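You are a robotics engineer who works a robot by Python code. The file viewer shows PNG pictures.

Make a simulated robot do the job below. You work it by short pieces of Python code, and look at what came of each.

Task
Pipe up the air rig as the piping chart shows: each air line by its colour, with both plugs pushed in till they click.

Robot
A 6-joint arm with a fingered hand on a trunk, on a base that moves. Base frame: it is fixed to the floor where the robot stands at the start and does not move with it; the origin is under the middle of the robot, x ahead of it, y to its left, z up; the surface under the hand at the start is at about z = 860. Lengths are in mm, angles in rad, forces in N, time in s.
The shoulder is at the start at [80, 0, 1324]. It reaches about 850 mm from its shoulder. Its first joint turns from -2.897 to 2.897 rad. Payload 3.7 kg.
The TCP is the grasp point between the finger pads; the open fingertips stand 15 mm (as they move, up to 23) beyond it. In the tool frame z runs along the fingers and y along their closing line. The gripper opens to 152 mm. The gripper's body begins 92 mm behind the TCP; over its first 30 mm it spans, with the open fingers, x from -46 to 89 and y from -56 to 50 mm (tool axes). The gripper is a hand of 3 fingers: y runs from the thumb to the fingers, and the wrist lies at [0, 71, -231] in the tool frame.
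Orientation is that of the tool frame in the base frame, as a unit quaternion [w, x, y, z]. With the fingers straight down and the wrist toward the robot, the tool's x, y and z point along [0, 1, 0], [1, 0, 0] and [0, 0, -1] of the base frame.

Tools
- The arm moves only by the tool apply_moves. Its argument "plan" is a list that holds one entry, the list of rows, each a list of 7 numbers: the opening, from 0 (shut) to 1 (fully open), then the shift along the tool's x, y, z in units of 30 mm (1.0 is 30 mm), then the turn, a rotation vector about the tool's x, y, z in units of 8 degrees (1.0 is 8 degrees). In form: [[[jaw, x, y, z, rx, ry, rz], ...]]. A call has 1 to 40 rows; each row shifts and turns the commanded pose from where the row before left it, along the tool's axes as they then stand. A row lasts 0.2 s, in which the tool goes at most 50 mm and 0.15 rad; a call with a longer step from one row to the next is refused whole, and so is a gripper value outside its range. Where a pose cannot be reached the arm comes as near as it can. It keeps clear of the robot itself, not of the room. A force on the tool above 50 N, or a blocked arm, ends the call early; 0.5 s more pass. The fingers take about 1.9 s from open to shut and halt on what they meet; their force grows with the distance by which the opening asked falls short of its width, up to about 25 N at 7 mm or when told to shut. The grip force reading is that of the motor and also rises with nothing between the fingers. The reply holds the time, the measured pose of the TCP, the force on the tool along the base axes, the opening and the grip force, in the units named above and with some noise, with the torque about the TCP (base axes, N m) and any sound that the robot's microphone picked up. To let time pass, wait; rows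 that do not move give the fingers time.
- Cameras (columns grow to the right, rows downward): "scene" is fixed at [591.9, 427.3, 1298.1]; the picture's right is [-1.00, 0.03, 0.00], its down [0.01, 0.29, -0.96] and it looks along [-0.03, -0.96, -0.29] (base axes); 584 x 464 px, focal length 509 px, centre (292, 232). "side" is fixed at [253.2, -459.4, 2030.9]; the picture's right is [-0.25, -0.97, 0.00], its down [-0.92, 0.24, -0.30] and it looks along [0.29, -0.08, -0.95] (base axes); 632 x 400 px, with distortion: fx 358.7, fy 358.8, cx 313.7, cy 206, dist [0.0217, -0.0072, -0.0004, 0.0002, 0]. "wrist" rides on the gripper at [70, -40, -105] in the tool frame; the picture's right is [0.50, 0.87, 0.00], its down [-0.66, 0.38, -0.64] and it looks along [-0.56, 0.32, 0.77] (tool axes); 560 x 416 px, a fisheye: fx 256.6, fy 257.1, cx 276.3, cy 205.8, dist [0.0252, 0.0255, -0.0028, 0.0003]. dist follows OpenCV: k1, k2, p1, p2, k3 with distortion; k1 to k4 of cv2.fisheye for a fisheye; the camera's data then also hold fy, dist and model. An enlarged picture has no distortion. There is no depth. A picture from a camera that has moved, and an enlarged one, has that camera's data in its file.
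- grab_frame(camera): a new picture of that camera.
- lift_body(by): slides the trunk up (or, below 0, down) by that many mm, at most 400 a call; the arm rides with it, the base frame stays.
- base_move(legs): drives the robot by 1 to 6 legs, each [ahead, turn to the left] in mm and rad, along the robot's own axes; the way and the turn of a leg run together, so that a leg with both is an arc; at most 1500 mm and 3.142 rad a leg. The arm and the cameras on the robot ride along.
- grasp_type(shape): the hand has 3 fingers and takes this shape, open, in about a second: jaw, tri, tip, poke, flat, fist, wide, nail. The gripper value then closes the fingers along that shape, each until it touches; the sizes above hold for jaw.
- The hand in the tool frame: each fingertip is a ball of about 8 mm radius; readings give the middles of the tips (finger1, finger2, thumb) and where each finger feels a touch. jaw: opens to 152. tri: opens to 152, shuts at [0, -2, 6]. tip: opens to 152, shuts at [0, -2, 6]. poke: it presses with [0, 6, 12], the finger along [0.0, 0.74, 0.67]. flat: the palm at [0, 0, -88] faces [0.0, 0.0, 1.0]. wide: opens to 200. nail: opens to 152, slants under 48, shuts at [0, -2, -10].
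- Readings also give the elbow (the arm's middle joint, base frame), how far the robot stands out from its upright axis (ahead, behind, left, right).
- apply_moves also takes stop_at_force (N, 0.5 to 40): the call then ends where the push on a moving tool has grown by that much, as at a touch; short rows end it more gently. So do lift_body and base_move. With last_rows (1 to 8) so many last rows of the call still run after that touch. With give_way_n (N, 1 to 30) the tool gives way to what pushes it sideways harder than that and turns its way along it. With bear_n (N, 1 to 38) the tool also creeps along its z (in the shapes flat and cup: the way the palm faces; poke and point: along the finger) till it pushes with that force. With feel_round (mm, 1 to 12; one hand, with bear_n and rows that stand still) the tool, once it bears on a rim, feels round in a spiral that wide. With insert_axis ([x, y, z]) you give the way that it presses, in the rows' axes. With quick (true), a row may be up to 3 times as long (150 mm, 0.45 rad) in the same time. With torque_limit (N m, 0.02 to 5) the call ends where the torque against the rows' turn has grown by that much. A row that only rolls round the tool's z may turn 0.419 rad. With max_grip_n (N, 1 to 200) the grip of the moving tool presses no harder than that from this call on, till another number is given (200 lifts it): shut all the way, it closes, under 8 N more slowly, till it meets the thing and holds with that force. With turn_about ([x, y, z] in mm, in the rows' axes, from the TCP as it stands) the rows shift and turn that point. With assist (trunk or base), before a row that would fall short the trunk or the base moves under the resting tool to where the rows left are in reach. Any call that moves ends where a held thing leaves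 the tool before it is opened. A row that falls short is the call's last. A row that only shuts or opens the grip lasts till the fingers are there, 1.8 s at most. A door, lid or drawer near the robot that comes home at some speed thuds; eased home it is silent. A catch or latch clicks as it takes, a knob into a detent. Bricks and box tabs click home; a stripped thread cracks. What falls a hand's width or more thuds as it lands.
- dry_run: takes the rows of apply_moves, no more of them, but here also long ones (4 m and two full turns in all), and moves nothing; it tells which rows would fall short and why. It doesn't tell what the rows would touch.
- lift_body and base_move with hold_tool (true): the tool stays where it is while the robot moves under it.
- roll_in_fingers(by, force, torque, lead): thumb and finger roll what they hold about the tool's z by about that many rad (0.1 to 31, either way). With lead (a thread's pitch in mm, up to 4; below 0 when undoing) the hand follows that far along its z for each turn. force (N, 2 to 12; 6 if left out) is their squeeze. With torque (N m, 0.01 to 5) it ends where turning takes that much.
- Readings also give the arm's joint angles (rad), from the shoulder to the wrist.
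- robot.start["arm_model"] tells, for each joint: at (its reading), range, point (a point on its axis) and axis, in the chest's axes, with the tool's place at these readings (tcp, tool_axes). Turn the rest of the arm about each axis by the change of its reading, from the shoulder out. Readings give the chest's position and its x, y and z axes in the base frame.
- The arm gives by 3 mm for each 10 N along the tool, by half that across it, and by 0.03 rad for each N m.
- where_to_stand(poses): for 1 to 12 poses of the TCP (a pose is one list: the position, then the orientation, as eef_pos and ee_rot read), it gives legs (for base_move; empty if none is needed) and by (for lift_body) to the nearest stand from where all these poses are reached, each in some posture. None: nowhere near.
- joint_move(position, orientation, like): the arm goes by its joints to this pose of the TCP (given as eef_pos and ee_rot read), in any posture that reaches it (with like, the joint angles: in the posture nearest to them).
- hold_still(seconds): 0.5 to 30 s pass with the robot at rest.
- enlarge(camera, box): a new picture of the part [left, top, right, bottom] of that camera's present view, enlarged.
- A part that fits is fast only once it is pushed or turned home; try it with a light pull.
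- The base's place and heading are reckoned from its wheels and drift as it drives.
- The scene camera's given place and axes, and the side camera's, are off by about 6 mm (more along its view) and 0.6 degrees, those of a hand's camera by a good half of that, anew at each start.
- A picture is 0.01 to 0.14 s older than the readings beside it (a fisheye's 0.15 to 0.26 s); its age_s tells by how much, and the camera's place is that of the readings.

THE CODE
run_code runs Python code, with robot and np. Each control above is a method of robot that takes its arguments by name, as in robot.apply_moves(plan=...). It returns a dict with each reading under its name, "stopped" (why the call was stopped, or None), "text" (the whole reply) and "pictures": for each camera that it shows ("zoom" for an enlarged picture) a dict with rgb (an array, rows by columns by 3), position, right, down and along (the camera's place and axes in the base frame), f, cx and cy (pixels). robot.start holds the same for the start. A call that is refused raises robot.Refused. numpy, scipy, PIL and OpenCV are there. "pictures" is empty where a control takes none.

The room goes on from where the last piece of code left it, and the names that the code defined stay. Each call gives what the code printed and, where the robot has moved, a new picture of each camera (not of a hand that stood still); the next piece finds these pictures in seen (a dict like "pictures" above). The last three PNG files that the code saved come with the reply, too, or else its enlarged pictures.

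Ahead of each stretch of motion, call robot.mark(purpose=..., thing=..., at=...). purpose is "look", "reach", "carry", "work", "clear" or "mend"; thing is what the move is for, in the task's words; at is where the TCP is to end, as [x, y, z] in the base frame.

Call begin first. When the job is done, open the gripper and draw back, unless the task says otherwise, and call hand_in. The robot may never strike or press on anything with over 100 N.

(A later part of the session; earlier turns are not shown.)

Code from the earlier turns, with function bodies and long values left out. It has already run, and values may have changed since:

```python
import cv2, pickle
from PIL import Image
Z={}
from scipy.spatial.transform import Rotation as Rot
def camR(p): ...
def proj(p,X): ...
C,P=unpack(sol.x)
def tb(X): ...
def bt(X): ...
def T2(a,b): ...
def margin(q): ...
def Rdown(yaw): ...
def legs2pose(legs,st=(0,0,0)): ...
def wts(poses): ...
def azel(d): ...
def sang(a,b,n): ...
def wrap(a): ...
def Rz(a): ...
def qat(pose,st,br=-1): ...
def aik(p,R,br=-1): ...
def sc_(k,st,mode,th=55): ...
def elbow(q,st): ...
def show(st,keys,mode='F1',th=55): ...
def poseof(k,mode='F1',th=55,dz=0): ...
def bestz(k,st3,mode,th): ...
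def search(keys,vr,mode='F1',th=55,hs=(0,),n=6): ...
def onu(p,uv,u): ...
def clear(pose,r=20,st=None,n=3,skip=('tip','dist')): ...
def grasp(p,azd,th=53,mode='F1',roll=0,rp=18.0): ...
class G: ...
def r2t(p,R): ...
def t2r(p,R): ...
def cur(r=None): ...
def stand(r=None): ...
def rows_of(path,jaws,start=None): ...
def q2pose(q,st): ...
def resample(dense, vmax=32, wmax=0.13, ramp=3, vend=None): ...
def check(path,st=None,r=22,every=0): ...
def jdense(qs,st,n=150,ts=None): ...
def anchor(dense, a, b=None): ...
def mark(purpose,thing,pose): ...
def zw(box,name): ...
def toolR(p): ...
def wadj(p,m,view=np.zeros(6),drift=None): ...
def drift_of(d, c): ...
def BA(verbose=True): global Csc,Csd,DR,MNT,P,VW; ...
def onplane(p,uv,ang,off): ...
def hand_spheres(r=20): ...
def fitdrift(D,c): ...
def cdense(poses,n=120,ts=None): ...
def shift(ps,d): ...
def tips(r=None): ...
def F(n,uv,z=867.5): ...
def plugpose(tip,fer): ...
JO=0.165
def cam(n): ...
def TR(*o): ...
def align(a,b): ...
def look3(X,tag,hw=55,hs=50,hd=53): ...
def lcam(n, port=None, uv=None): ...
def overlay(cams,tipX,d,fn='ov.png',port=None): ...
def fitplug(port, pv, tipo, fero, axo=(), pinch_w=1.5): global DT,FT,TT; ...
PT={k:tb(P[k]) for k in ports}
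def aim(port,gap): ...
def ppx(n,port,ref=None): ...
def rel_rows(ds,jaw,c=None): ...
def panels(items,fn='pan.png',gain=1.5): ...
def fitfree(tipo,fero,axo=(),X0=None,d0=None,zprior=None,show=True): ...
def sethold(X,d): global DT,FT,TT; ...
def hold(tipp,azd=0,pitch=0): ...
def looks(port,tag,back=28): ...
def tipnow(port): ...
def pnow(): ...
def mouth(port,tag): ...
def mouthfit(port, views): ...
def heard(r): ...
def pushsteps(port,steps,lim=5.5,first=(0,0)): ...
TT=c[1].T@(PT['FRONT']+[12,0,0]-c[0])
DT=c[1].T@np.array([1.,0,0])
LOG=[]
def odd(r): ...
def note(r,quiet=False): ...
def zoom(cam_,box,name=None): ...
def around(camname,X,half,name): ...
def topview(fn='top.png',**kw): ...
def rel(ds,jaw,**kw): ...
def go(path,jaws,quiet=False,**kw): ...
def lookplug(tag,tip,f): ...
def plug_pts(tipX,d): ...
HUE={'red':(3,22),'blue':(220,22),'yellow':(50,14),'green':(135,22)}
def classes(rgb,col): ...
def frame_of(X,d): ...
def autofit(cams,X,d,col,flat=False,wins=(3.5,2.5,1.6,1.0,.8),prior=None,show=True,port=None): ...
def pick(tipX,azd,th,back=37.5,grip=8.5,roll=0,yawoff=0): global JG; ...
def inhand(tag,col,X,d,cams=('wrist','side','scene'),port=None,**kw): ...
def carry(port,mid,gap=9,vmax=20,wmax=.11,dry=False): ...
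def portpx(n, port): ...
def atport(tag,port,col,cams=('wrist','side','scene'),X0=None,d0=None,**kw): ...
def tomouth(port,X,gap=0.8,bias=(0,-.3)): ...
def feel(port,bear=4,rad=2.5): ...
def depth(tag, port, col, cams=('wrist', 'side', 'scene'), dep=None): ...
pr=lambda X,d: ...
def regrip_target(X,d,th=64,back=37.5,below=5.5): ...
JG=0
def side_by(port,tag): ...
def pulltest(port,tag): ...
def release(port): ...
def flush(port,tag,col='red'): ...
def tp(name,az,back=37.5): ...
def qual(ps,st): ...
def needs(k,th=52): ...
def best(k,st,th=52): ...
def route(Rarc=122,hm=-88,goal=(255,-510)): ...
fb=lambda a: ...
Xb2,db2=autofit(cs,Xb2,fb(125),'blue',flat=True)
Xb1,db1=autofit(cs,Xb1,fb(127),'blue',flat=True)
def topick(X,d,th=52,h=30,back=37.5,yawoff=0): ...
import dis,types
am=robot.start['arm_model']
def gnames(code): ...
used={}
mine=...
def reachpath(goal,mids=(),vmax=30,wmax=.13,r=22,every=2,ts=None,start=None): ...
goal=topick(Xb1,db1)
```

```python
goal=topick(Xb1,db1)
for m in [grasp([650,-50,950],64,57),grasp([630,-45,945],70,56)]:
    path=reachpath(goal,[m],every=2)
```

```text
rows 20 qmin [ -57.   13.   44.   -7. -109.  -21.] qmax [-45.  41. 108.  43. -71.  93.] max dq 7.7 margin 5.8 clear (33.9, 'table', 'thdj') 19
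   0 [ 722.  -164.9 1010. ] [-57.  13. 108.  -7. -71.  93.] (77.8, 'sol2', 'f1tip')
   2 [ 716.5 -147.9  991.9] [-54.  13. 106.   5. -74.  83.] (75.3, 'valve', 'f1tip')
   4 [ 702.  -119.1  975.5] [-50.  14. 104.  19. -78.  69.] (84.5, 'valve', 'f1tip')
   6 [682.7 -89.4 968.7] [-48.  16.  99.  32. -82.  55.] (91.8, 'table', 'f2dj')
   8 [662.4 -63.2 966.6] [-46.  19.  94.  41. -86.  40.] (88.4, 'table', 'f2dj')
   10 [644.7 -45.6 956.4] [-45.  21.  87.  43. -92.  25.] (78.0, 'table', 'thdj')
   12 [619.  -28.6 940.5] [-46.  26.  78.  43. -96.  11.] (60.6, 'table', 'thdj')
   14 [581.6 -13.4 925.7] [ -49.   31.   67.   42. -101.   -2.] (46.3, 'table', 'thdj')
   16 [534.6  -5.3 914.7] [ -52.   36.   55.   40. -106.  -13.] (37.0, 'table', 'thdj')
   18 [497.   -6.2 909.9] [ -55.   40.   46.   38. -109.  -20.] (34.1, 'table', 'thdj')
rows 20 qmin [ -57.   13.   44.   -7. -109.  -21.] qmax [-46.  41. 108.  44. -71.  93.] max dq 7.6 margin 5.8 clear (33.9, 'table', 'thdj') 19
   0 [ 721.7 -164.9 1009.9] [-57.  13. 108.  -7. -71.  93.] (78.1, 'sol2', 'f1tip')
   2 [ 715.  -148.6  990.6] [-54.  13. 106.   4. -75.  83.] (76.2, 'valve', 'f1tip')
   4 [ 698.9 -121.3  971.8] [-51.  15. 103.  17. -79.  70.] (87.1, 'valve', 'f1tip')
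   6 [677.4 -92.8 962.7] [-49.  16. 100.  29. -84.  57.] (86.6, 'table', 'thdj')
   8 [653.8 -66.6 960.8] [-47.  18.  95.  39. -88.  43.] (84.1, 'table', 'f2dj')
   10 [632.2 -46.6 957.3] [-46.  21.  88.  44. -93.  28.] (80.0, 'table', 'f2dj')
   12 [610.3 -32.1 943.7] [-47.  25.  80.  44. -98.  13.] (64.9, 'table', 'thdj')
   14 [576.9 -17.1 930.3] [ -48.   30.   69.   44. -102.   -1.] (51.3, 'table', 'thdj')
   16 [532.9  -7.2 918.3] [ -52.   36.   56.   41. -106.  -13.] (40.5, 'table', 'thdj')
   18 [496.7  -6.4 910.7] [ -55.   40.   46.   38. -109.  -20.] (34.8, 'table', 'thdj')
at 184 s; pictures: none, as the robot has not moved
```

```python
path=reachpath(goal,[grasp([630,-45,945],70,56)],every=0)+[goal]
mark('reach','blue air line plug',shift(goal,[0,0,-30]))
nr=len(path);jw=[.135]*(nr//2)+[JO]*(nr-nr//2)
G.cmd=None;r=go(path,jw);print(stand(),cur()[0]-goal[0])
def lookpick(tag,X,d,col,cams=('wrist','side','scene')):
    mid=X-26*d;cs={}
    for c_,pre,half in (('wrist','w%s_',72),('side','sd_%s',48),('scene','sc_%s',49)):
        if c_ in cams: n=pre%tag;around(c_,mid,half,n);cs[n]=cam(n)
    out={}
    fx={n:p for n,p in cs.items() if n[0]!='w'}
    if fx: print('fixed:',end=' ');out['f']=autofit(fx,X,d,col,flat=True,show=False)
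    print('wrist:',end=' ');out['w']=autofit({n:p for n,p in cs.items() if n[0]=='w'},X,d,col,flat=True,show=False,wins=(6,4,2.5,1.6,1,.8),prior=lambda X,d:np.full(20,(X[2]-868)/.05))
    overlay(cs,*out['w']);print(tips());return out
o=lookpick('46',Xb1,db1,'blue')
```

```text
rows 20 qmin [ -57.   13.   44.   -7. -109.  -21.] qmax [-46.  41. 108.  44. -71.  93.] max dq 7.6 margin 5.8 clear (33.9, 'table', 'thdj') 19
t 188.7 tcp [488.2  -7.7 909.4] F [-0.5  0.6 -0.7] w 25.0 gf 0.1 q [ -56.   41.   45.   37. -109.  -21.] touch None
(np.float64(250.95760764402525), np.float64(-513.8627890047075), np.float64(-1.800757933003994), np.float64(1368.8)) [-1.1 -0.6  0.1]
fixed: fit tip [468.1  23.9 867.1]  yaw,pitch [124.2   0. ] n [('sd_46', 67), ('sc_46', 63)] med 0.26
wrist: fit tip [465.   25.8 868. ]  yaw,pitch [125.6  -0. ] n [('w46_', 46)] med 0.05
[[478.1   6.5 921.6]
 [504.2   0.9 897.2]
 [473.7 -19.  896.8]]
at 189 s; pictures: scene, wrist, side, ov.png
```

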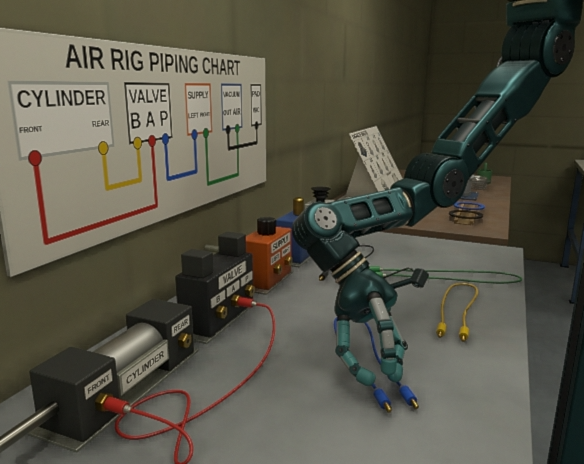

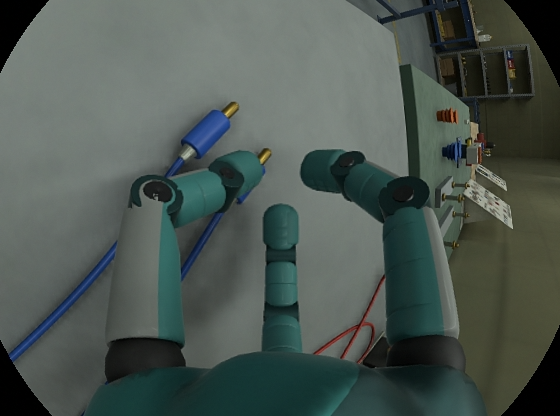

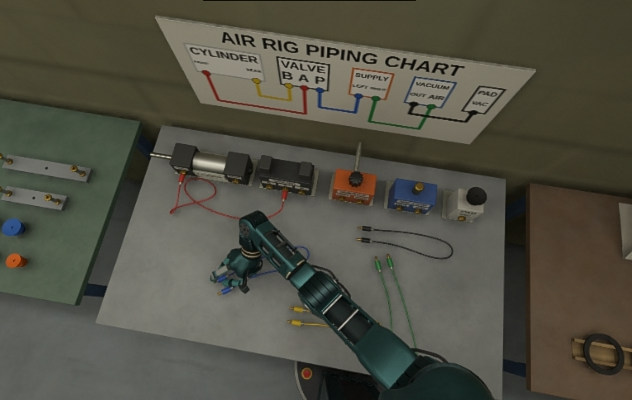

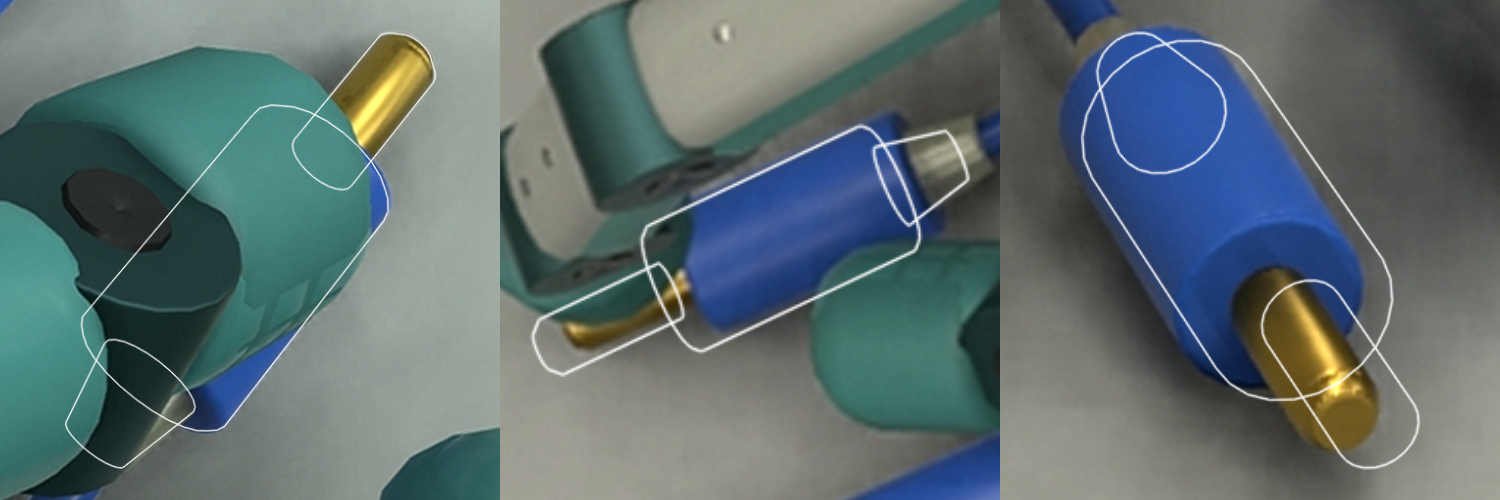

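```python
around('wrist',Xb2-26*db2,72,'w46_b')
Xw2,dw2=autofit({'w46_b':cam('w46_b')},Xb2+[-3,2,1],db2,'blue',wins=(5,3,2,1.4,1,.8),flat=True,show=False,prior=lambda X,d:np.full(20,(X[2]-868)/.05));print(Xw2-Xb2)
Xw2f,_=autofit({'w46_b':cam('w46_b')},Xw2,dw2,'blue',wins=(1.4,1,.8),show=False,prior=lambda X,d:np.full(5,d[2]/.003))
def tipview(tag,half=42):
    T=tips();ims=[]
    for c_,pre in (('scene','sc_%st'),('side','sd_%st')):
        n=pre%tag;around(c_,T.mean(0),half if c_=='side' else 49,n);p=cam(n);im=np.ascontiguousarray(p['rgb']).copy();im=cv2.resize(im,None,fx=1.5,fy=1.5,interpolation=cv2.INTER_CUBIC)
        for t in T:
            uv=proj(p,bt(t))[0];rr=np.linalg.norm(proj(p,bt(t)+8*camR(p)[:,0])[0]-uv)
            cv2.circle(im,tuple(int(round(x*16)) for x in (uv+.5)*1.5-.5),int(rr*1.5*16),(255,255,0),1,cv2.LINE_AA,4)
        ims.append(im)
    H=max(i.shape[0] for i in ims);Image.fromarray(np.hstack([np.pad(i,((0,H-i.shape[0]),(0,0),(0,0))) for i in ims])).save('tips.png')
tipview('46')
```

```text
fit tip [432.4   2.  868. ]  yaw,pitch [125.8   0. ] n [('w46_b', 88)] med 0.19
[-2.6  1.   1.1]
fit tip [432.3   2.4 867.5]  yaw,pitch [125.8   0. ] n [('w46_b', 93)] med 0.15
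at 189 s; pictures: tips.png
```

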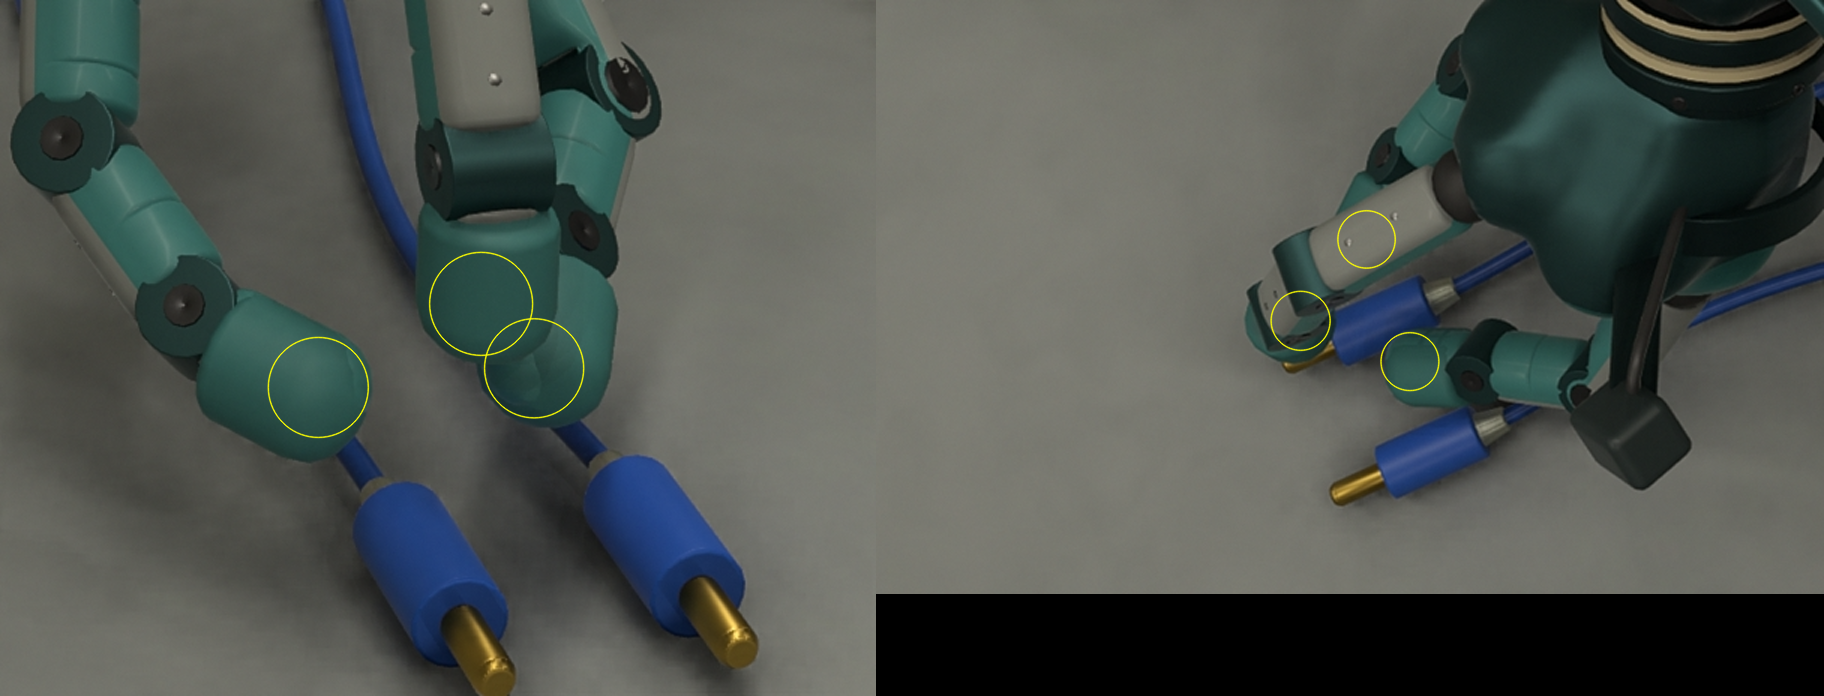

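```python
Xp=np.array([465.2,25.6,868]);res_=pick(Xp,125.5,52,back=37,grip=8.5)
if res_:
    pin,f=res_;X,d=inhand('47','blue',Xp,f,cams=('wrist',),flat=True)
```

```text
>> ["stopped in row 9: the force on the tool changed by as much as was asked; the commanded pose now lies on the row's line, as far along as the tool got"]
down [[477.2, 9.4, 893.8], [503.2, 4.2, 869.3], [473.7, -15.8, 870.1]] pin [486.7  -4.5 869.3] [None, None, [-4.6, -22.4, 14.4]]
t 192.4 tcp [486.   -5.5 879.2] F [-0.5 -0.4  3.3] w 19.1 gf 7.9 q [-56.  49.  21.  35. -97. -31.] touch [None, [-10.7, 2.3, 4.3], [-4.4, -13.2, 8.2]]
t 193.2 tcp [486.   -5.5 879.2] F [-0.1 -0.2  2.9] w 18.5 gf 8.7 q [-56.  49.  21.  35. -97. -31.] touch [[3.3, 2.1, 10.0], [-11.2, 2.3, 5.5], [-4.0, -12.2, 6.8]]
[[5.7, 3.3, 0.1], [-13.3, 7.2, 5.0], [-0.2, -16.2, 5.0]] [[483.7, -2.1, 884.3], [497.1, 1.2, 869.9], [475.3, -14.5, 869.6]]
fit tip [466.4  24.8 868. ]  yaw,pitch [125.7   0. ] n [('w47_', 40)] med 0.24
theta eff 52.2 pinch behind tip 37.1 pinch off axis [-1.9 -1.3  1.7]
at 193 s; pictures: scene, wrist, side, ov.png
```

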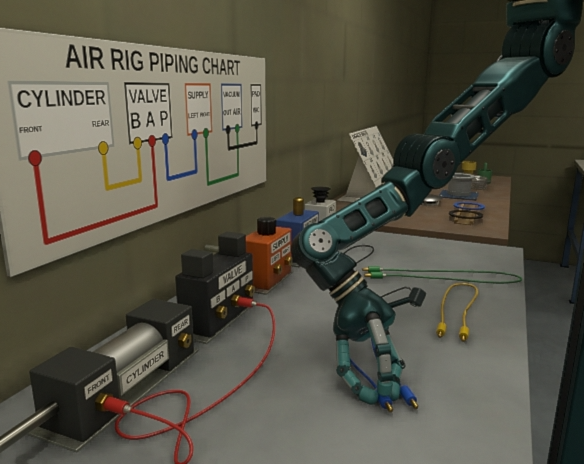

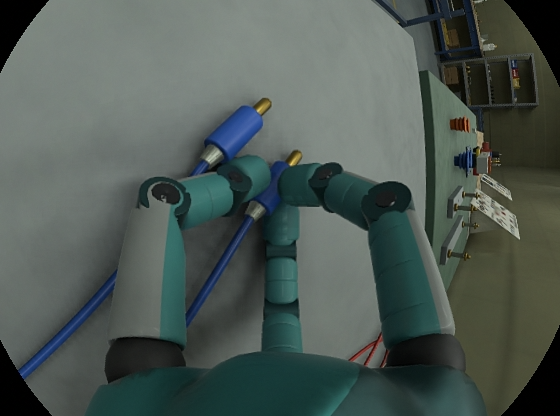

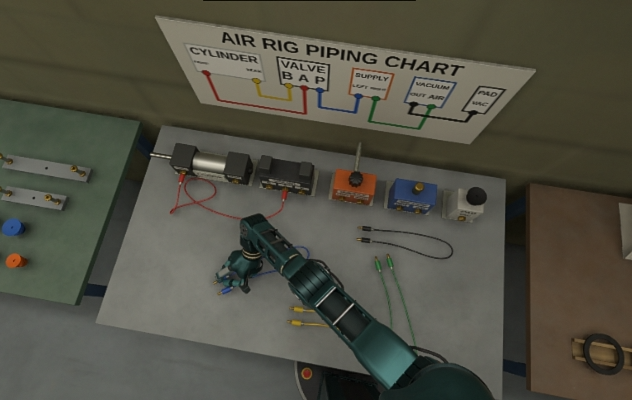

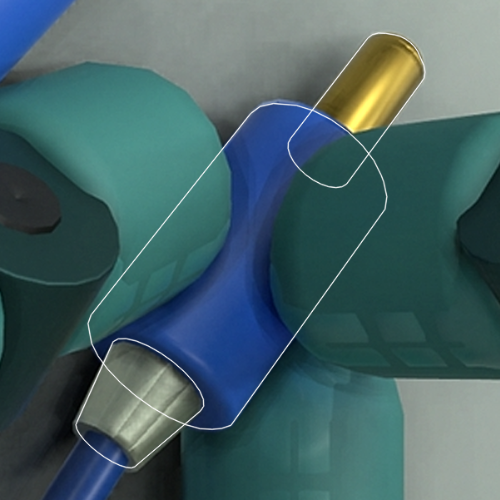

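```python
mid=[hold([525,-5,912],102),hold([625,-115,935],60),hold([712,-275,925],17)]
path=carry('LEFT',mid,dry=True)
```

```text
rows 29 qmin [ -56.   -7.   30.   19. -111.  -28.] qmax [-27.  45. 122.  46. -71.  71.] max dq 13.0 margin 4.4 clear (11.4, 'table', 'f2dj') 0
   0 [486.   -5.5 884.9] [ -56.   45.   30.   35. -102.  -28.] (11.4, 'table', 'f2dj')
   3 [506.6 -20.4 913.6] [ -53.   33.   60.   41. -111.  -10.] (40.2, 'table', 'f2dj')
   6 [541.4 -52.  927.8] [ -49.   22.   82.   45. -109.    9.] (54.4, 'table', 'thdj')
   9 [574.9 -97.2 940.8] [ -45.   13.   99.   45. -104.   25.] (67.4, 'table', 'thdj')
   12 [ 606.5 -147.1  946.2] [-41.   5. 111.  42. -98.  37.] (72.8, 'table', 'thdj')
   15 [ 632.7 -200.3  944.3] [-38.  -1. 118.  36. -91.  47.] (70.9, 'table', 'thdj')
   18 [ 658.  -253.9  939.9] [-35.  -6. 122.  30. -84.  57.] (66.5, 'table', 'thdj')
   21 [ 691.5 -302.   931.7] [-32.  -7. 121.  23. -77.  66.] (58.3, 'table', 'thdj')
   24 [ 733.3 -335.5  917.3] [-28.  -4. 114.  19. -71.  71.] (40.4, 'hexLEFT', 'f1tip')
   27 [ 750.2 -335.6  916.2] [-27.  -1. 112.  20. -72.  70.] (23.5, 'hexLEFT', 'f1tip')
at 193 s; pictures: none, as the robot has not moved
```

```python
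r=carry('LEFT',mid)
X,d=atport('48','LEFT','blue')
```

```text
rows 29 qmin [ -56.   -7.   30.   19. -111.  -28.] qmax [-27.  45. 122.  46. -71.  71.] max dq 13.0 margin 4.4 clear (11.4, 'table', 'f2dj') 0
t 199.4 tcp [ 751.6 -335.3  915.4] F [-0.1  0.2 -0.4] w 16.1 gf 3.9 q [-27.  -1. 111.  20. -72.  69.] touch [None, [-10.5, 2.7, 5.9], [-3.0, -10.9, 7.0]]
[[8.9, 5.2, 3.7], [-14.0, 8.2, 5.2], [-0.6, -16.3, 5.9]] lag [ 1.4  0.3 -0.8]
w48_ port px [353. 182.] score 0.66 shift mm [-0.6 -1.2]
sd_48 port px [326.7 155.3] score 0.06 shift mm [-0.3  0.4]
sc_48 port px [233.8 226.6] score 0.29 shift mm [0.  0.4]
fit tip [ 786.8 -338.2  903.6] rel [-8.5 -0.9 -1.4] yaw,pitch [-0.6  3.1] n [('w48_', 35), ('sd_48', 1), ('sc_48', 41)] med 0.36
theta eff 49.0 pinch behind tip 35.8 pinch off axis [-0.2  2.5  3.8]
at 199 s; pictures: scene, wrist, side, ov.png
```

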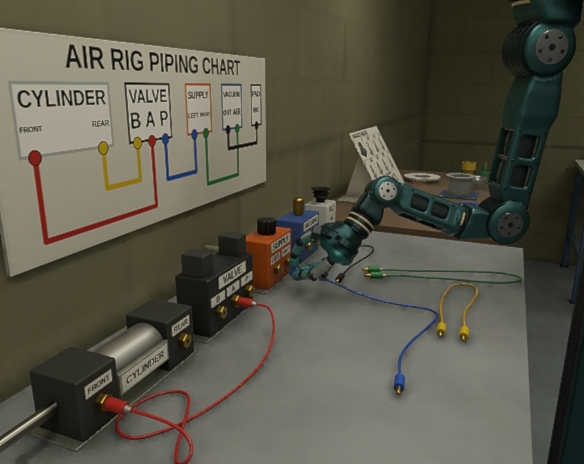

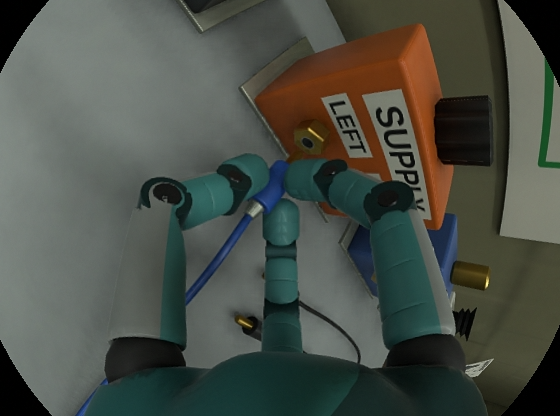

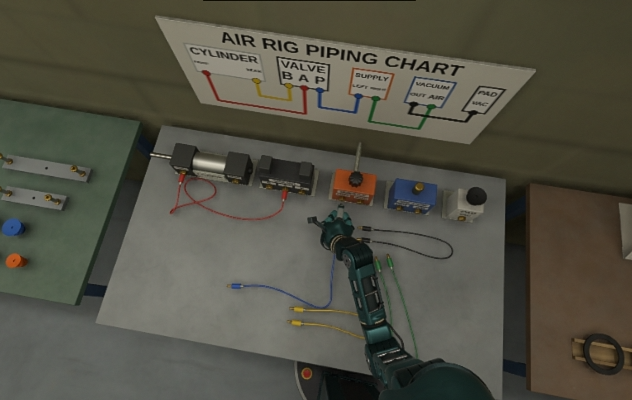

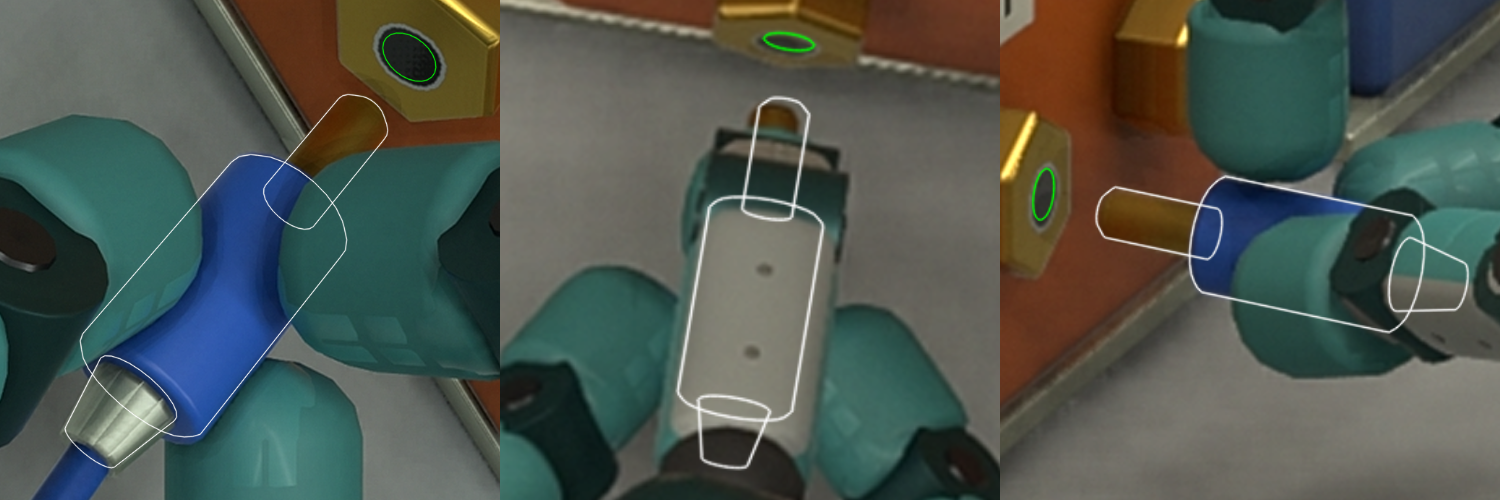

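```python
def sidezoom(tag,port,X,half=26):
    n='sd_%sz'%tag;around('side',PT[port]+[-6,0,0],half,n);p=cam(n);im=np.ascontiguousarray(p['rgb']).copy()
    im=(np.clip(im/255.,0,1)**.7*255).astype(np.uint8)
    a=proj(p,P[port])[0];b=proj(p,bt(X))[0];sc=np.linalg.norm(proj(p,bt(PT[port]+[0,1,0]))[0]-a);print('port',a,'tip',b,'px/mm',sc,im.shape)
    k=2;im=cv2.resize(im,None,fx=k,fy=k,interpolation=cv2.INTER_CUBIC)
    for u_ in range(0,im.shape[1]//k,20): cv2.line(im,(u_*k,0),(u_*k,8),(255,255,255),1);cv2.putText(im,str(u_),(u_*k-10,20),0,.33,(255,255,255),1) if u_%40==0 else None
    for v_ in range(0,im.shape[0]//k,20): cv2.line(im,(0,v_*k),(8,v_*k),(255,255,255),1);cv2.putText(im,str(v_),(10,v_*k+4),0,.33,(255,255,255),1) if v_%40==0 else None
    for q_,c_ in ((a,(0,255,0)),(b,(0,255,255))): cv2.drawMarker(im,tuple(int(round((x+.5)*k-.5)) for x in q_),c_,cv2.MARKER_CROSS,8,1)
    Image.fromarray(im).save('sz.png');return n
sidezoom('48','LEFT',X)
```

```text
port [325.4 193.3] tip [323.6 224.9] px/mm 3.706570116830099 (396, 632, 3)
at 199 s; pictures: sz.png
```

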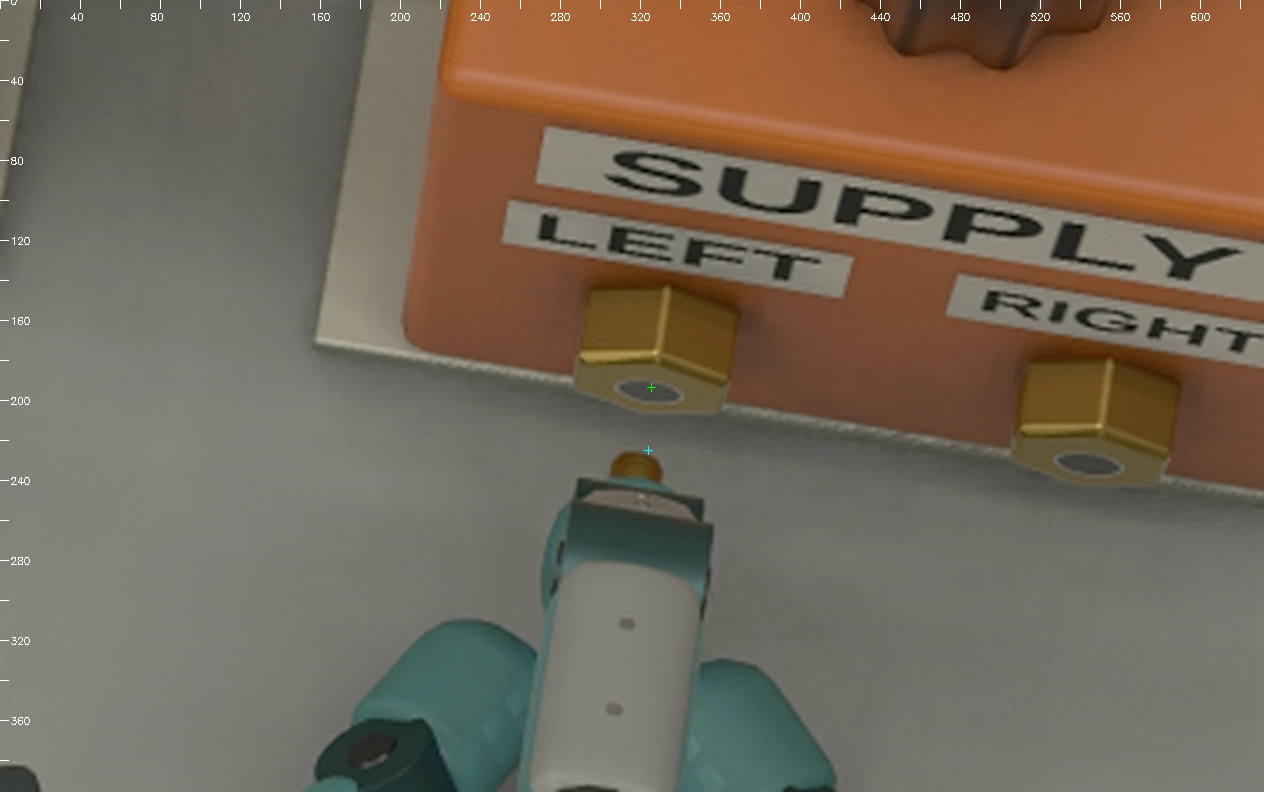

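```python
def classes(rgb,col):
    hsv=cv2.cvtColor(np.ascontiguousarray(rgb).astype(np.float32)/255,cv2.COLOR_RGB2HSV);h,s,v=hsv[...,0],hsv[...,1],hsv[...,2]
    dh=lambda a:np.abs((h-a+180)%360-180)
    teal=(dh(176)<17)&(s>.25)
    body=((v<.27)&(s<.35)) if col=='black' else (dh(HUE[col][0])<HUE[col][1])&(s>.42)
    return teal,[(dh(40)<16)&(s>.45),body,(s<.3)&(v>.2)]
cs_=dict(G.cs);cs_['sd_48z']=lcam('sd_48z','LEFT',(324,195.3));del cs_['sd_48'];cs_['sc_48']=lcam('sc_48','LEFT',(233.8,226.6))
X,d=autofit(cs_,X+[-.4,.9,.3],d,'blue',port='LEFT',wins=(2,1.4,1,.8),prior=lambda X,d:np.full(8,(X[1]-PT['LEFT'][1])/.3));sethold(X,d)
G.wshift=G.cs['w48_']['position']-cam('w48_')['position'];print(tb(G.wshift))
```

```text
fit tip [ 786.2 -337.4  904.3] rel [-9.  -0.1 -0.7] yaw,pitch [0.9 3.6] n [('w48_', 29), ('sc_48', 45), ('sd_48z', 17)] med 0.27
theta eff 48.5 pinch behind tip 35.2 pinch off axis [-0.2  2.5  3.3]
[-0.4 -1.2  0.4]
at 199 s; pictures: ov.png
```

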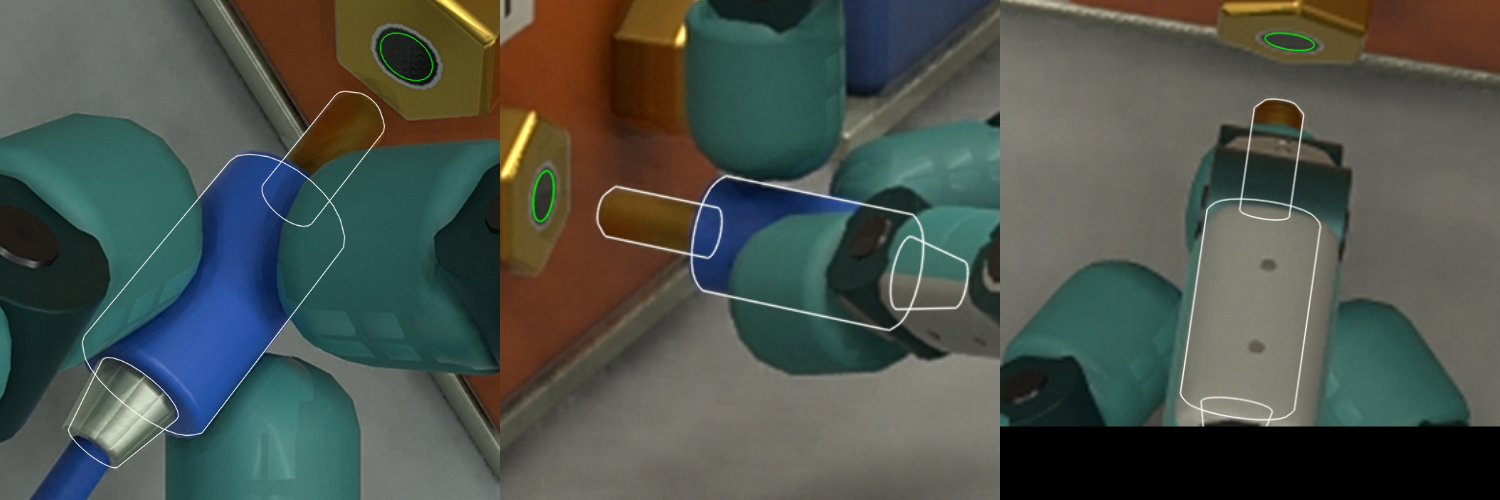

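```python
SDPX={'LEFT':np.array([324,195.3])-np.array([325.4,193.3])}
def atport2(tag,port,col,wins=(4,2.5,1.6,1,.8),prior=None):
    # all three cameras, each shifted onto the port as seen before
    c=cur();X=c[0]+c[1]@TT;d=c[1]@DT;cs={}
    n='w%s_'%tag;around('wrist',PT[port]+[-22,0,0],70,n);p=dict(cam(n));p['position']=p['position']+G.wshift;cs[n]=p
    for c_,pre,half in (('side','sd_%s',26),('scene','sc_%s',49)):
        n=pre%tag;around(c_,PT[port]+[-6 if c_=='side' else -22,0,0],half,n);p=dict(cam(n));p['position']=p['position']+G.fshift[c_];cs[n]=p
    G.cs=cs;X,d=autofit(cs,X,d,col,port=port,wins=wins,prior=prior);sethold(X,d);return X,d
G.fshift={'side':cs_['sd_48z']['position']-cam('sd_48z')['position'],'scene':cs_['sc_48']['position']-cam('sc_48')['position']}
r=tomouth('LEFT',X,gap=1.2,bias=(0,0))
X,d=atport2('49','LEFT','blue')
```

```text
t 200.7 tcp [ 761.  -332.8  918. ] F [ 0.3 -0.6 -0.5] w 16.1 gf 3.8 q [-26.   3. 110.  21. -76.  72.] touch [None, [-10.8, 2.3, 5.9], [-4.2, -11.0, 7.1]]
tip [-0.3  1.7 -0.2] [-0.2  0.2]
fit tip [ 794.7 -337.6  906. ] rel [-0.6 -0.3  0.9] yaw,pitch [-0.8 -0.4] n [('w49_', 35), ('sd_49', 4), ('sc_49', 38)] med 0.22
theta eff 49.1 pinch behind tip 35.1 pinch off axis [0.1 4.2 1.8]
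at 201 s; pictures: scene, wrist, side, ov.png
```

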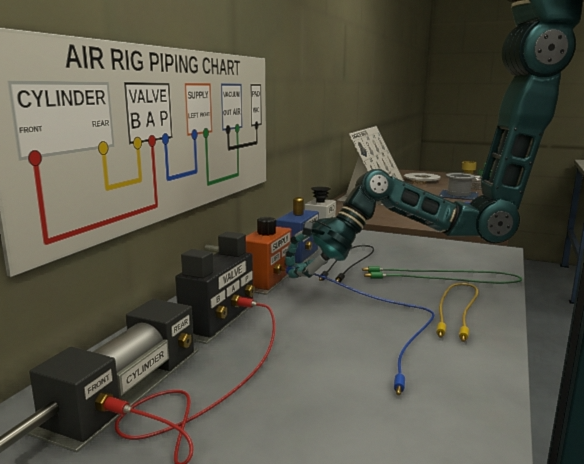

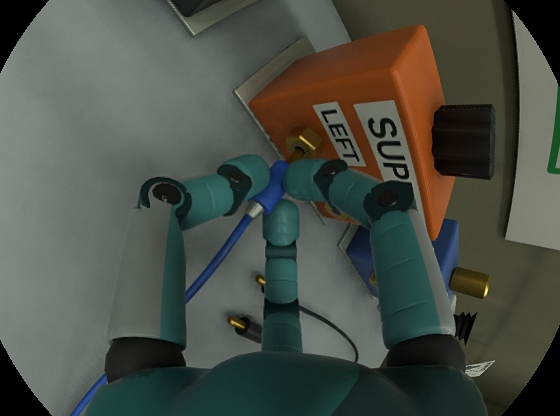

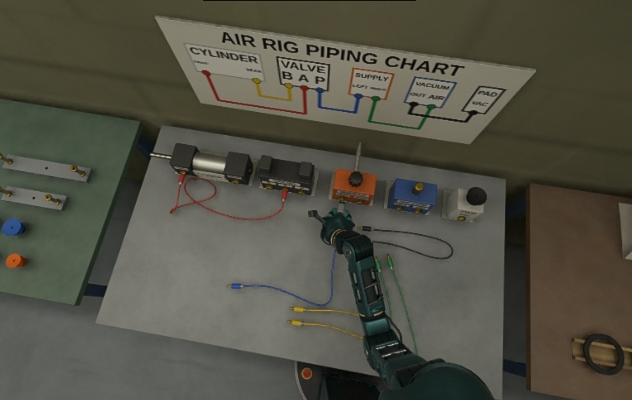

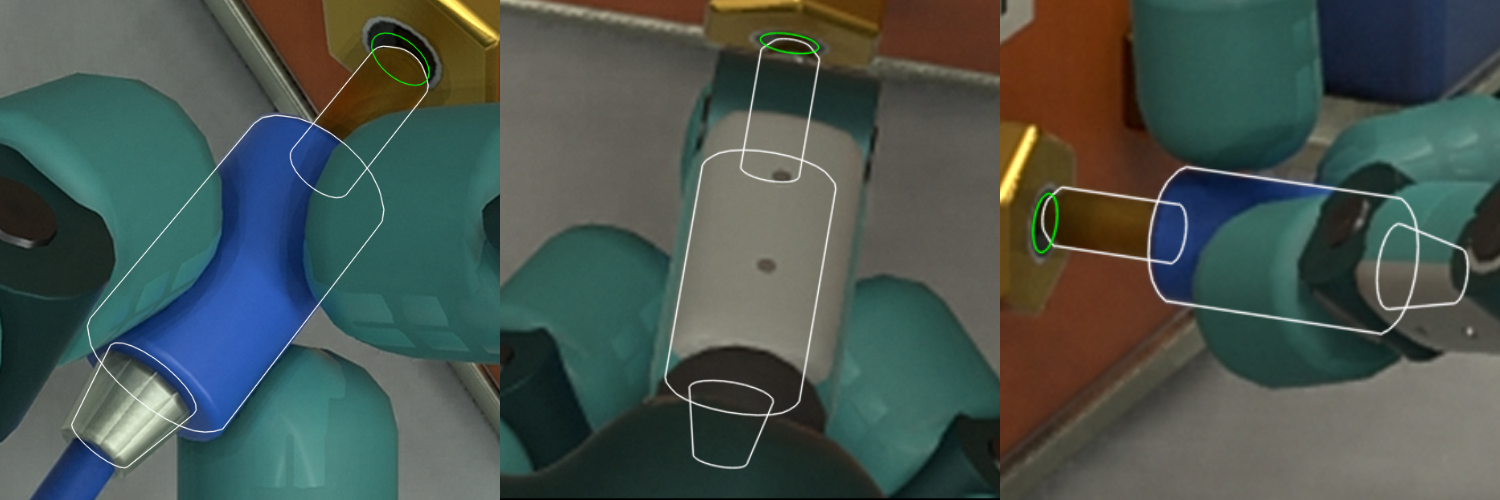

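```python
uv,s_,o_=portpx('w49_','LEFT');print(uv,s_,o_)
cs_=dict(G.cs);cs_['w49_']=lcam('w49_','LEFT',tuple(uv));print(tb(cs_['w49_']['position']-cam('w49_')['position']))
del cs_['sd_49']
X,d=autofit(cs_,X,d,'blue',port='LEFT',wins=(2,1.4,1,.8))
for i in range(3):
    r_=robot.grab_frame(camera='wrist');print(r_.get('eef_pos'),tb(r_['pictures']['wrist']['position']))
```

```text
[352.4 188.9] 0.3544915143204634 [-0.4 -1.9]
[-1.  -1.6  0.3]
fit tip [ 794.4 -338.3  905.7] rel [-0.9 -0.9  0.6] yaw,pitch [-0.9 -0.6] n [('w49_', 39), ('sc_49', 34)] med 0.2
None [ 704.9 -261.5 1018.5]
None [ 704.9 -261.5 1018.5]
None [ 704.9 -261.5 1018.5]
at 201 s; pictures: ov.png
```

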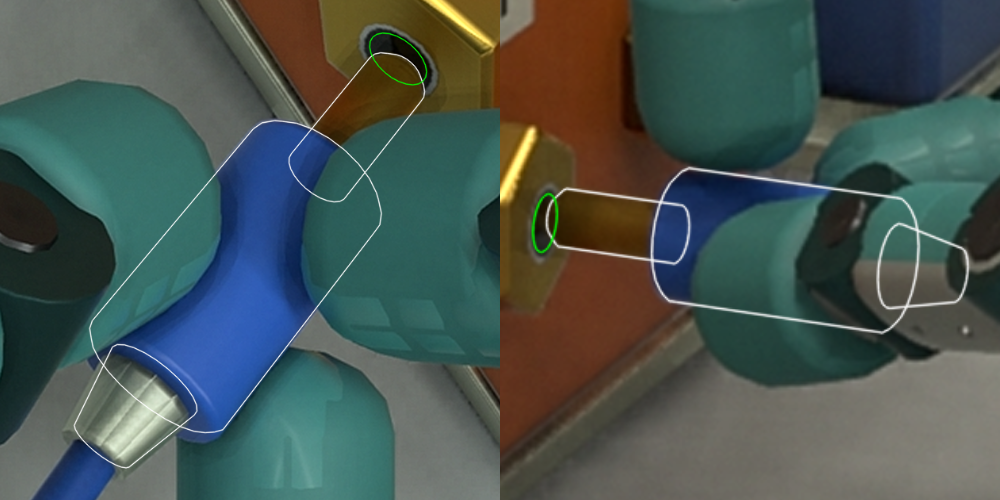

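```python
def toolfromcam(n):
    p=Z[n];R=toolR(p);return r2t(np.array(p['position'])-R@np.array([70,-40,-105.]),R)
for n,r_ in (('w48_',LOG[-2]),('w49_',LOG[-1])):
    a=toolfromcam(n);b=cur(r_);print(n,a[0],b[0],np.degrees(Rot.from_matrix(a[1]@b[1].T).as_rotvec()),Z[n].get('age_s'), q2pose(np.array(r_['joint angles']),stand(r_))[0], stand(r_))
# warp w49 into w48's view in the tool frame
def incam(p):
    R=toolR(p);return R.T@camR(p)
pa,pb=Z['w48_'],Z['w49_'];Ka=np.array([[pa['f'],0,pa['cx']],[0,pa['f'],pa['cy']],[0,0,1]]);Kb=np.array([[pb['f'],0,pb['cx']],[0,pb['f'],pb['cy']],[0,0,1]])
print({k:v for k,v in pa.items() if k!='rgb'})
```

```text
w48_ [ 749.4 -334.   914.2] [ 751.6 -335.3  915.4] [-0.   0.  -0.2] 0.22 [ 752.4 -334.1  914.9] (np.float64(251.04823840481063), np.float64(-513.8205271401075), np.float64(-1.800757933003994), np.float64(1368.8))
w49_ [ 757.8 -332.8  918.8] [ 761.  -332.8  918. ] [-0.   0.  -0.1] 0.217 [ 760.9 -333.7  918.1] (np.float64(251.13886916559596), np.float64(-513.7782652755075), np.float64(-1.800757933003994), np.float64(1368.8))
{'position': array([ 516.1, -527.5, 1010.6]), 'right': array([ 0.3, -0.7,  0.7]), 'down': array([-1. , -0.3,  0.1]), 'along': array([ 0.1, -0.7, -0.7]), 'f': 950.4, 'cx': 234.9, 'cy': 418.9, 'age_s': 0.22}
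at 201 s; pictures: none, as the robot has not moved
```

```python
sethold(X,d)
r=rel([[.2,.7,-.6],[1.2,.7,-.6],[2.8,.7,-.6],[4.4,.7,-.6],[4.4,.7,-.6],[4.4,.7,-.6]],JG);print(r['fingertips'],tipnow('LEFT'))
G.wshift=cs_['w49_']['position']-cam('w49_')['position']
X,d=depth('50','LEFT','blue',cams=('wrist','scene'),dep=3)
```

```text
theta eff 49.3 pinch behind tip 34.8 pinch off axis [0.1 4.8 2. ]
t 202.4 tcp [ 765.8 -332.1  917.8] F [-0.3 -0.2 -0.3] w 16.1 gf 3.8 q [-26.   3. 109.  21. -76.  72.] touch [None, [-11.0, 2.3, 6.2], [-4.7, -11.5, 6.4]]
[[8.9, 5.2, 3.7], [-14.0, 8.2, 5.2], [-0.6, -16.3, 5.9]] [ 3.8 -0.2  0.4]
fit tip [ 799.  -337.2  904.7] rel [ 3.8  0.2 -0.3] yaw,pitch [-1.3 -0.4] n [('w50_', 25), ('sc_50', 32)] med 0.33
at 202 s; pictures: scene, wrist, side, ov.png
```

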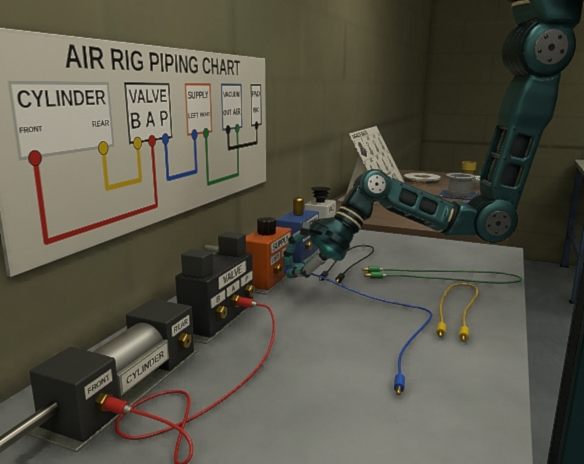

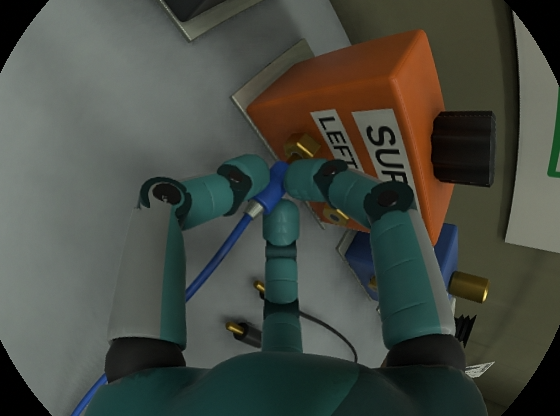

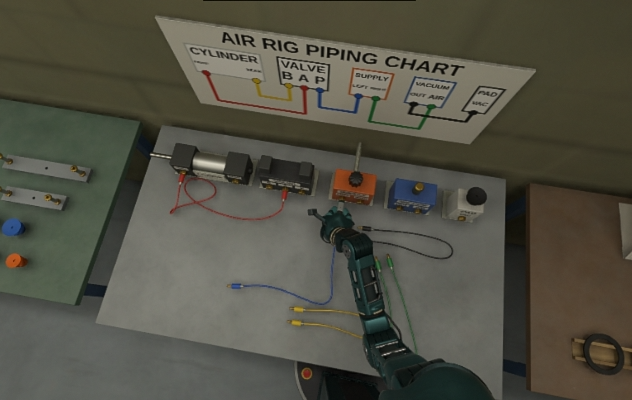

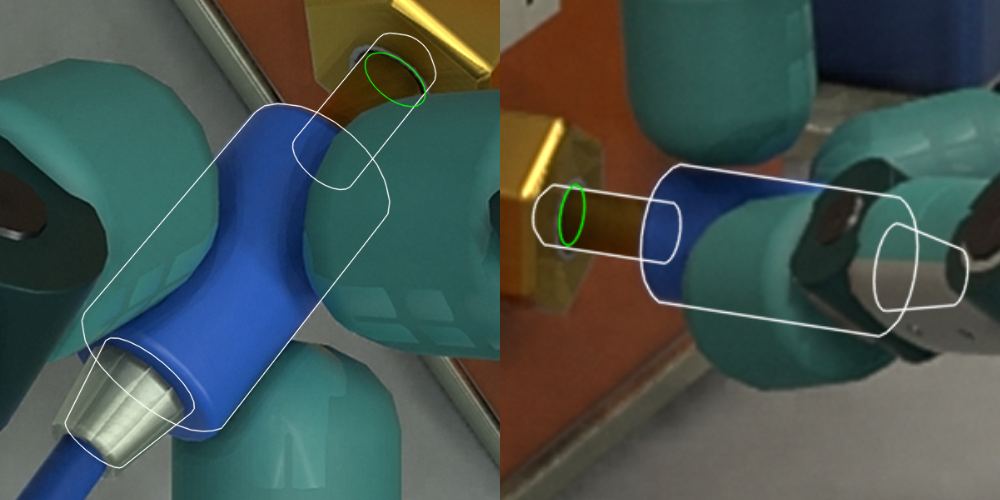

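```python
print(clear(shift(cur(),[5,0,0]),r=15,n=3))
r=rel([[1.6,0,0],[3.3,0,0],[5,0,0],[5,0,0],[5,0,0]],JG);print(r['fingertips'],tipnow('LEFT'))
X,d=depth('51','LEFT','blue',cams=('wrist','scene'),dep=7)
print(regrip_target(X,d,64,37.5,5.5))
```

```text
[(4.1, 'hexLEFT', 'f1tip'), (14.8, 'supply', 'f1tip'), (29.1, 'knob', 'f1tip')]
t 203.9 tcp [ 768.4 -331.8  916.8] F [-3.4  0.4  0.3] w 16.3 gf 8.1 q [-25.   4. 108.  21. -76.  72.] touch [[3.3, 2.0, 11.4], [-11.2, 1.7, 6.1], [-3.7, -10.9, 5.8]]
[[6.2, 2.7, 2.4], [-12.8, 7.7, 5.3], [-0.6, -16.3, 5.9]] [ 6.5  0.1 -0.6]
fit tip [ 802.1 -337.4  905.8] rel [ 6.8 -0.1  0.8] yaw,pitch [1.1 6.6] n [('w51_', 22), ('sc_51', 20)] med 0.48
closed would be [ 767.2 -331.5  906.7] want [ 764.8 -338.2  896. ]
[ -2.3  -6.7 -10.8]
at 204 s; pictures: scene, wrist, side, ov.png
```

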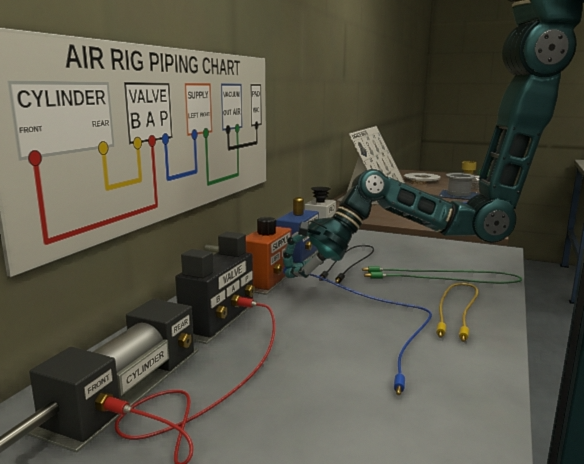

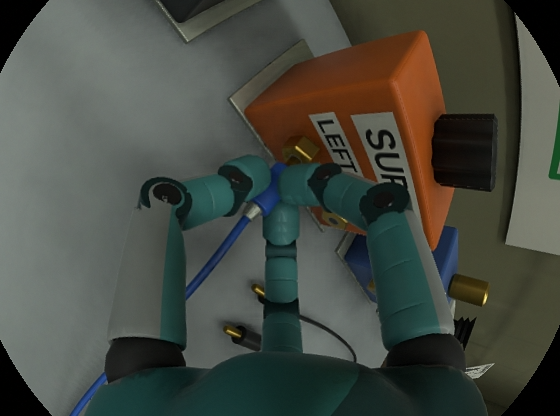

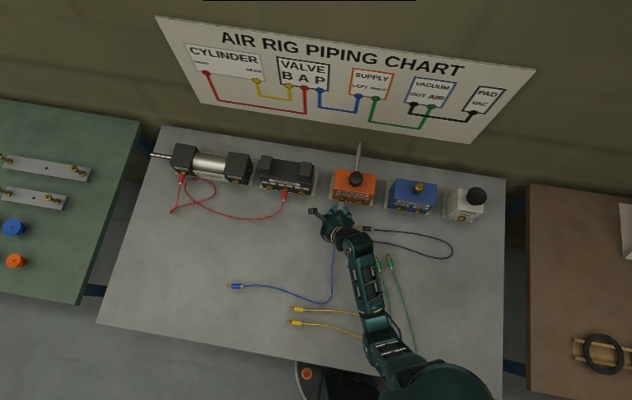

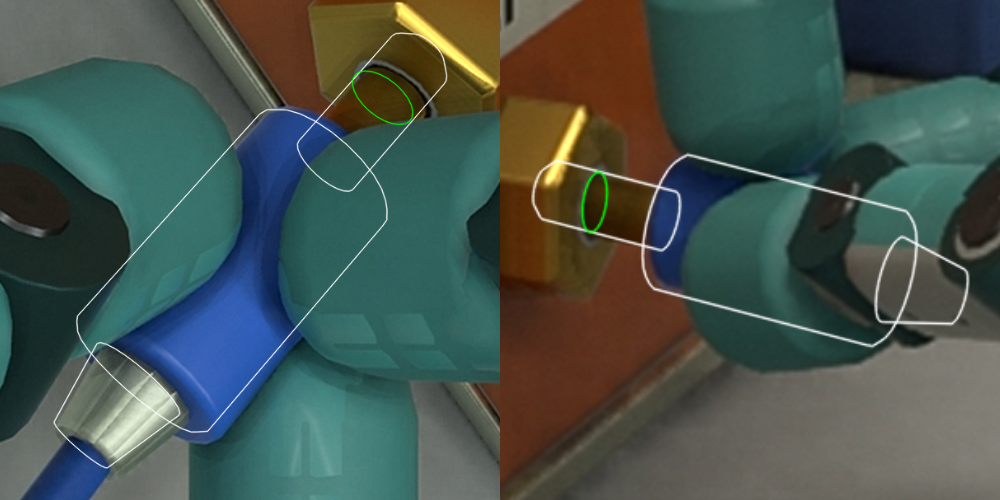

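```python
def axis_from_touch(r_,c=None):
    c=c or cur(r_);t=r_['touch'];a,b=np.array(t[1]),np.array(t[2]);h=np.sqrt(max(64-(np.linalg.norm(a-b)/2)**2,0));return c[0]+c[1]@((a+b)/2)-[0,0,h],h
def fkpose(r_=None):
    r_=r_ or G.last;a=cur(r_);b=q2pose(np.array(r_['joint angles']),stand(r_));return (a[0]+b[0])/2,a[1]
for r_ in LOG[-4:]: print(r_['t'],axis_from_touch(r_,fkpose(r_)),fkpose(r_)[0])
print(G.cmd[0],np.degrees(np.arcsin(cur()[1][0,2])))
def tripod(u_tip,v,z,th=64,back=35,azd=0):
    R=grasp([0,0,0],azd,th)[1];return np.array([u_tip-back,v,z])-R@np.array([0,0,6.5]),R
A0=axis_from_touch(LOG[-2],fkpose(LOG[-2]))[0]
goal=tripod(PT['LEFT'][0]+1+6.5,A0[1],A0[2]-2.5);print(A0,goal[0],clear(goal,r=22),clear(shift(goal,[12,0,2.5]),r=14.5),qual(goal,stand()))
```

```text
199.4 (array([ 752.2, -334.5,  903.1]), np.float64(1.842552577268823)) [ 752.  -334.7  915.2]
200.7 (array([ 760.1, -333.3,  904.3]), np.float64(2.920188350089767)) [ 761.  -333.3  918.1]
202.4 (array([ 764.3, -331.9,  904.7]), np.float64(2.5411611519146104)) [ 765.6 -332.   918.2]
203.9 (array([ 767.2, -331.8,  904. ]), np.float64(3.1976553910638965)) [ 768.5 -332.1  917.7]
[ 769.6 -334.   917.7] 48.63450204101944
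[ 764.3 -331.9  904.7] [ 761.9 -331.9  905. ] [(10.5, 'hexLEFT', 'f1tip'), (23.0, 'supply', 'f1tip'), (24.7, 'table', 'thdj')] [(1.3, 'hexLEFT', 'f1tip'), (14.3, 'supply', 'f1tip'), (28.7, 'knob', 'f1tip')] 20.213602591169927
at 204 s; pictures: none, as the robot has not moved
```

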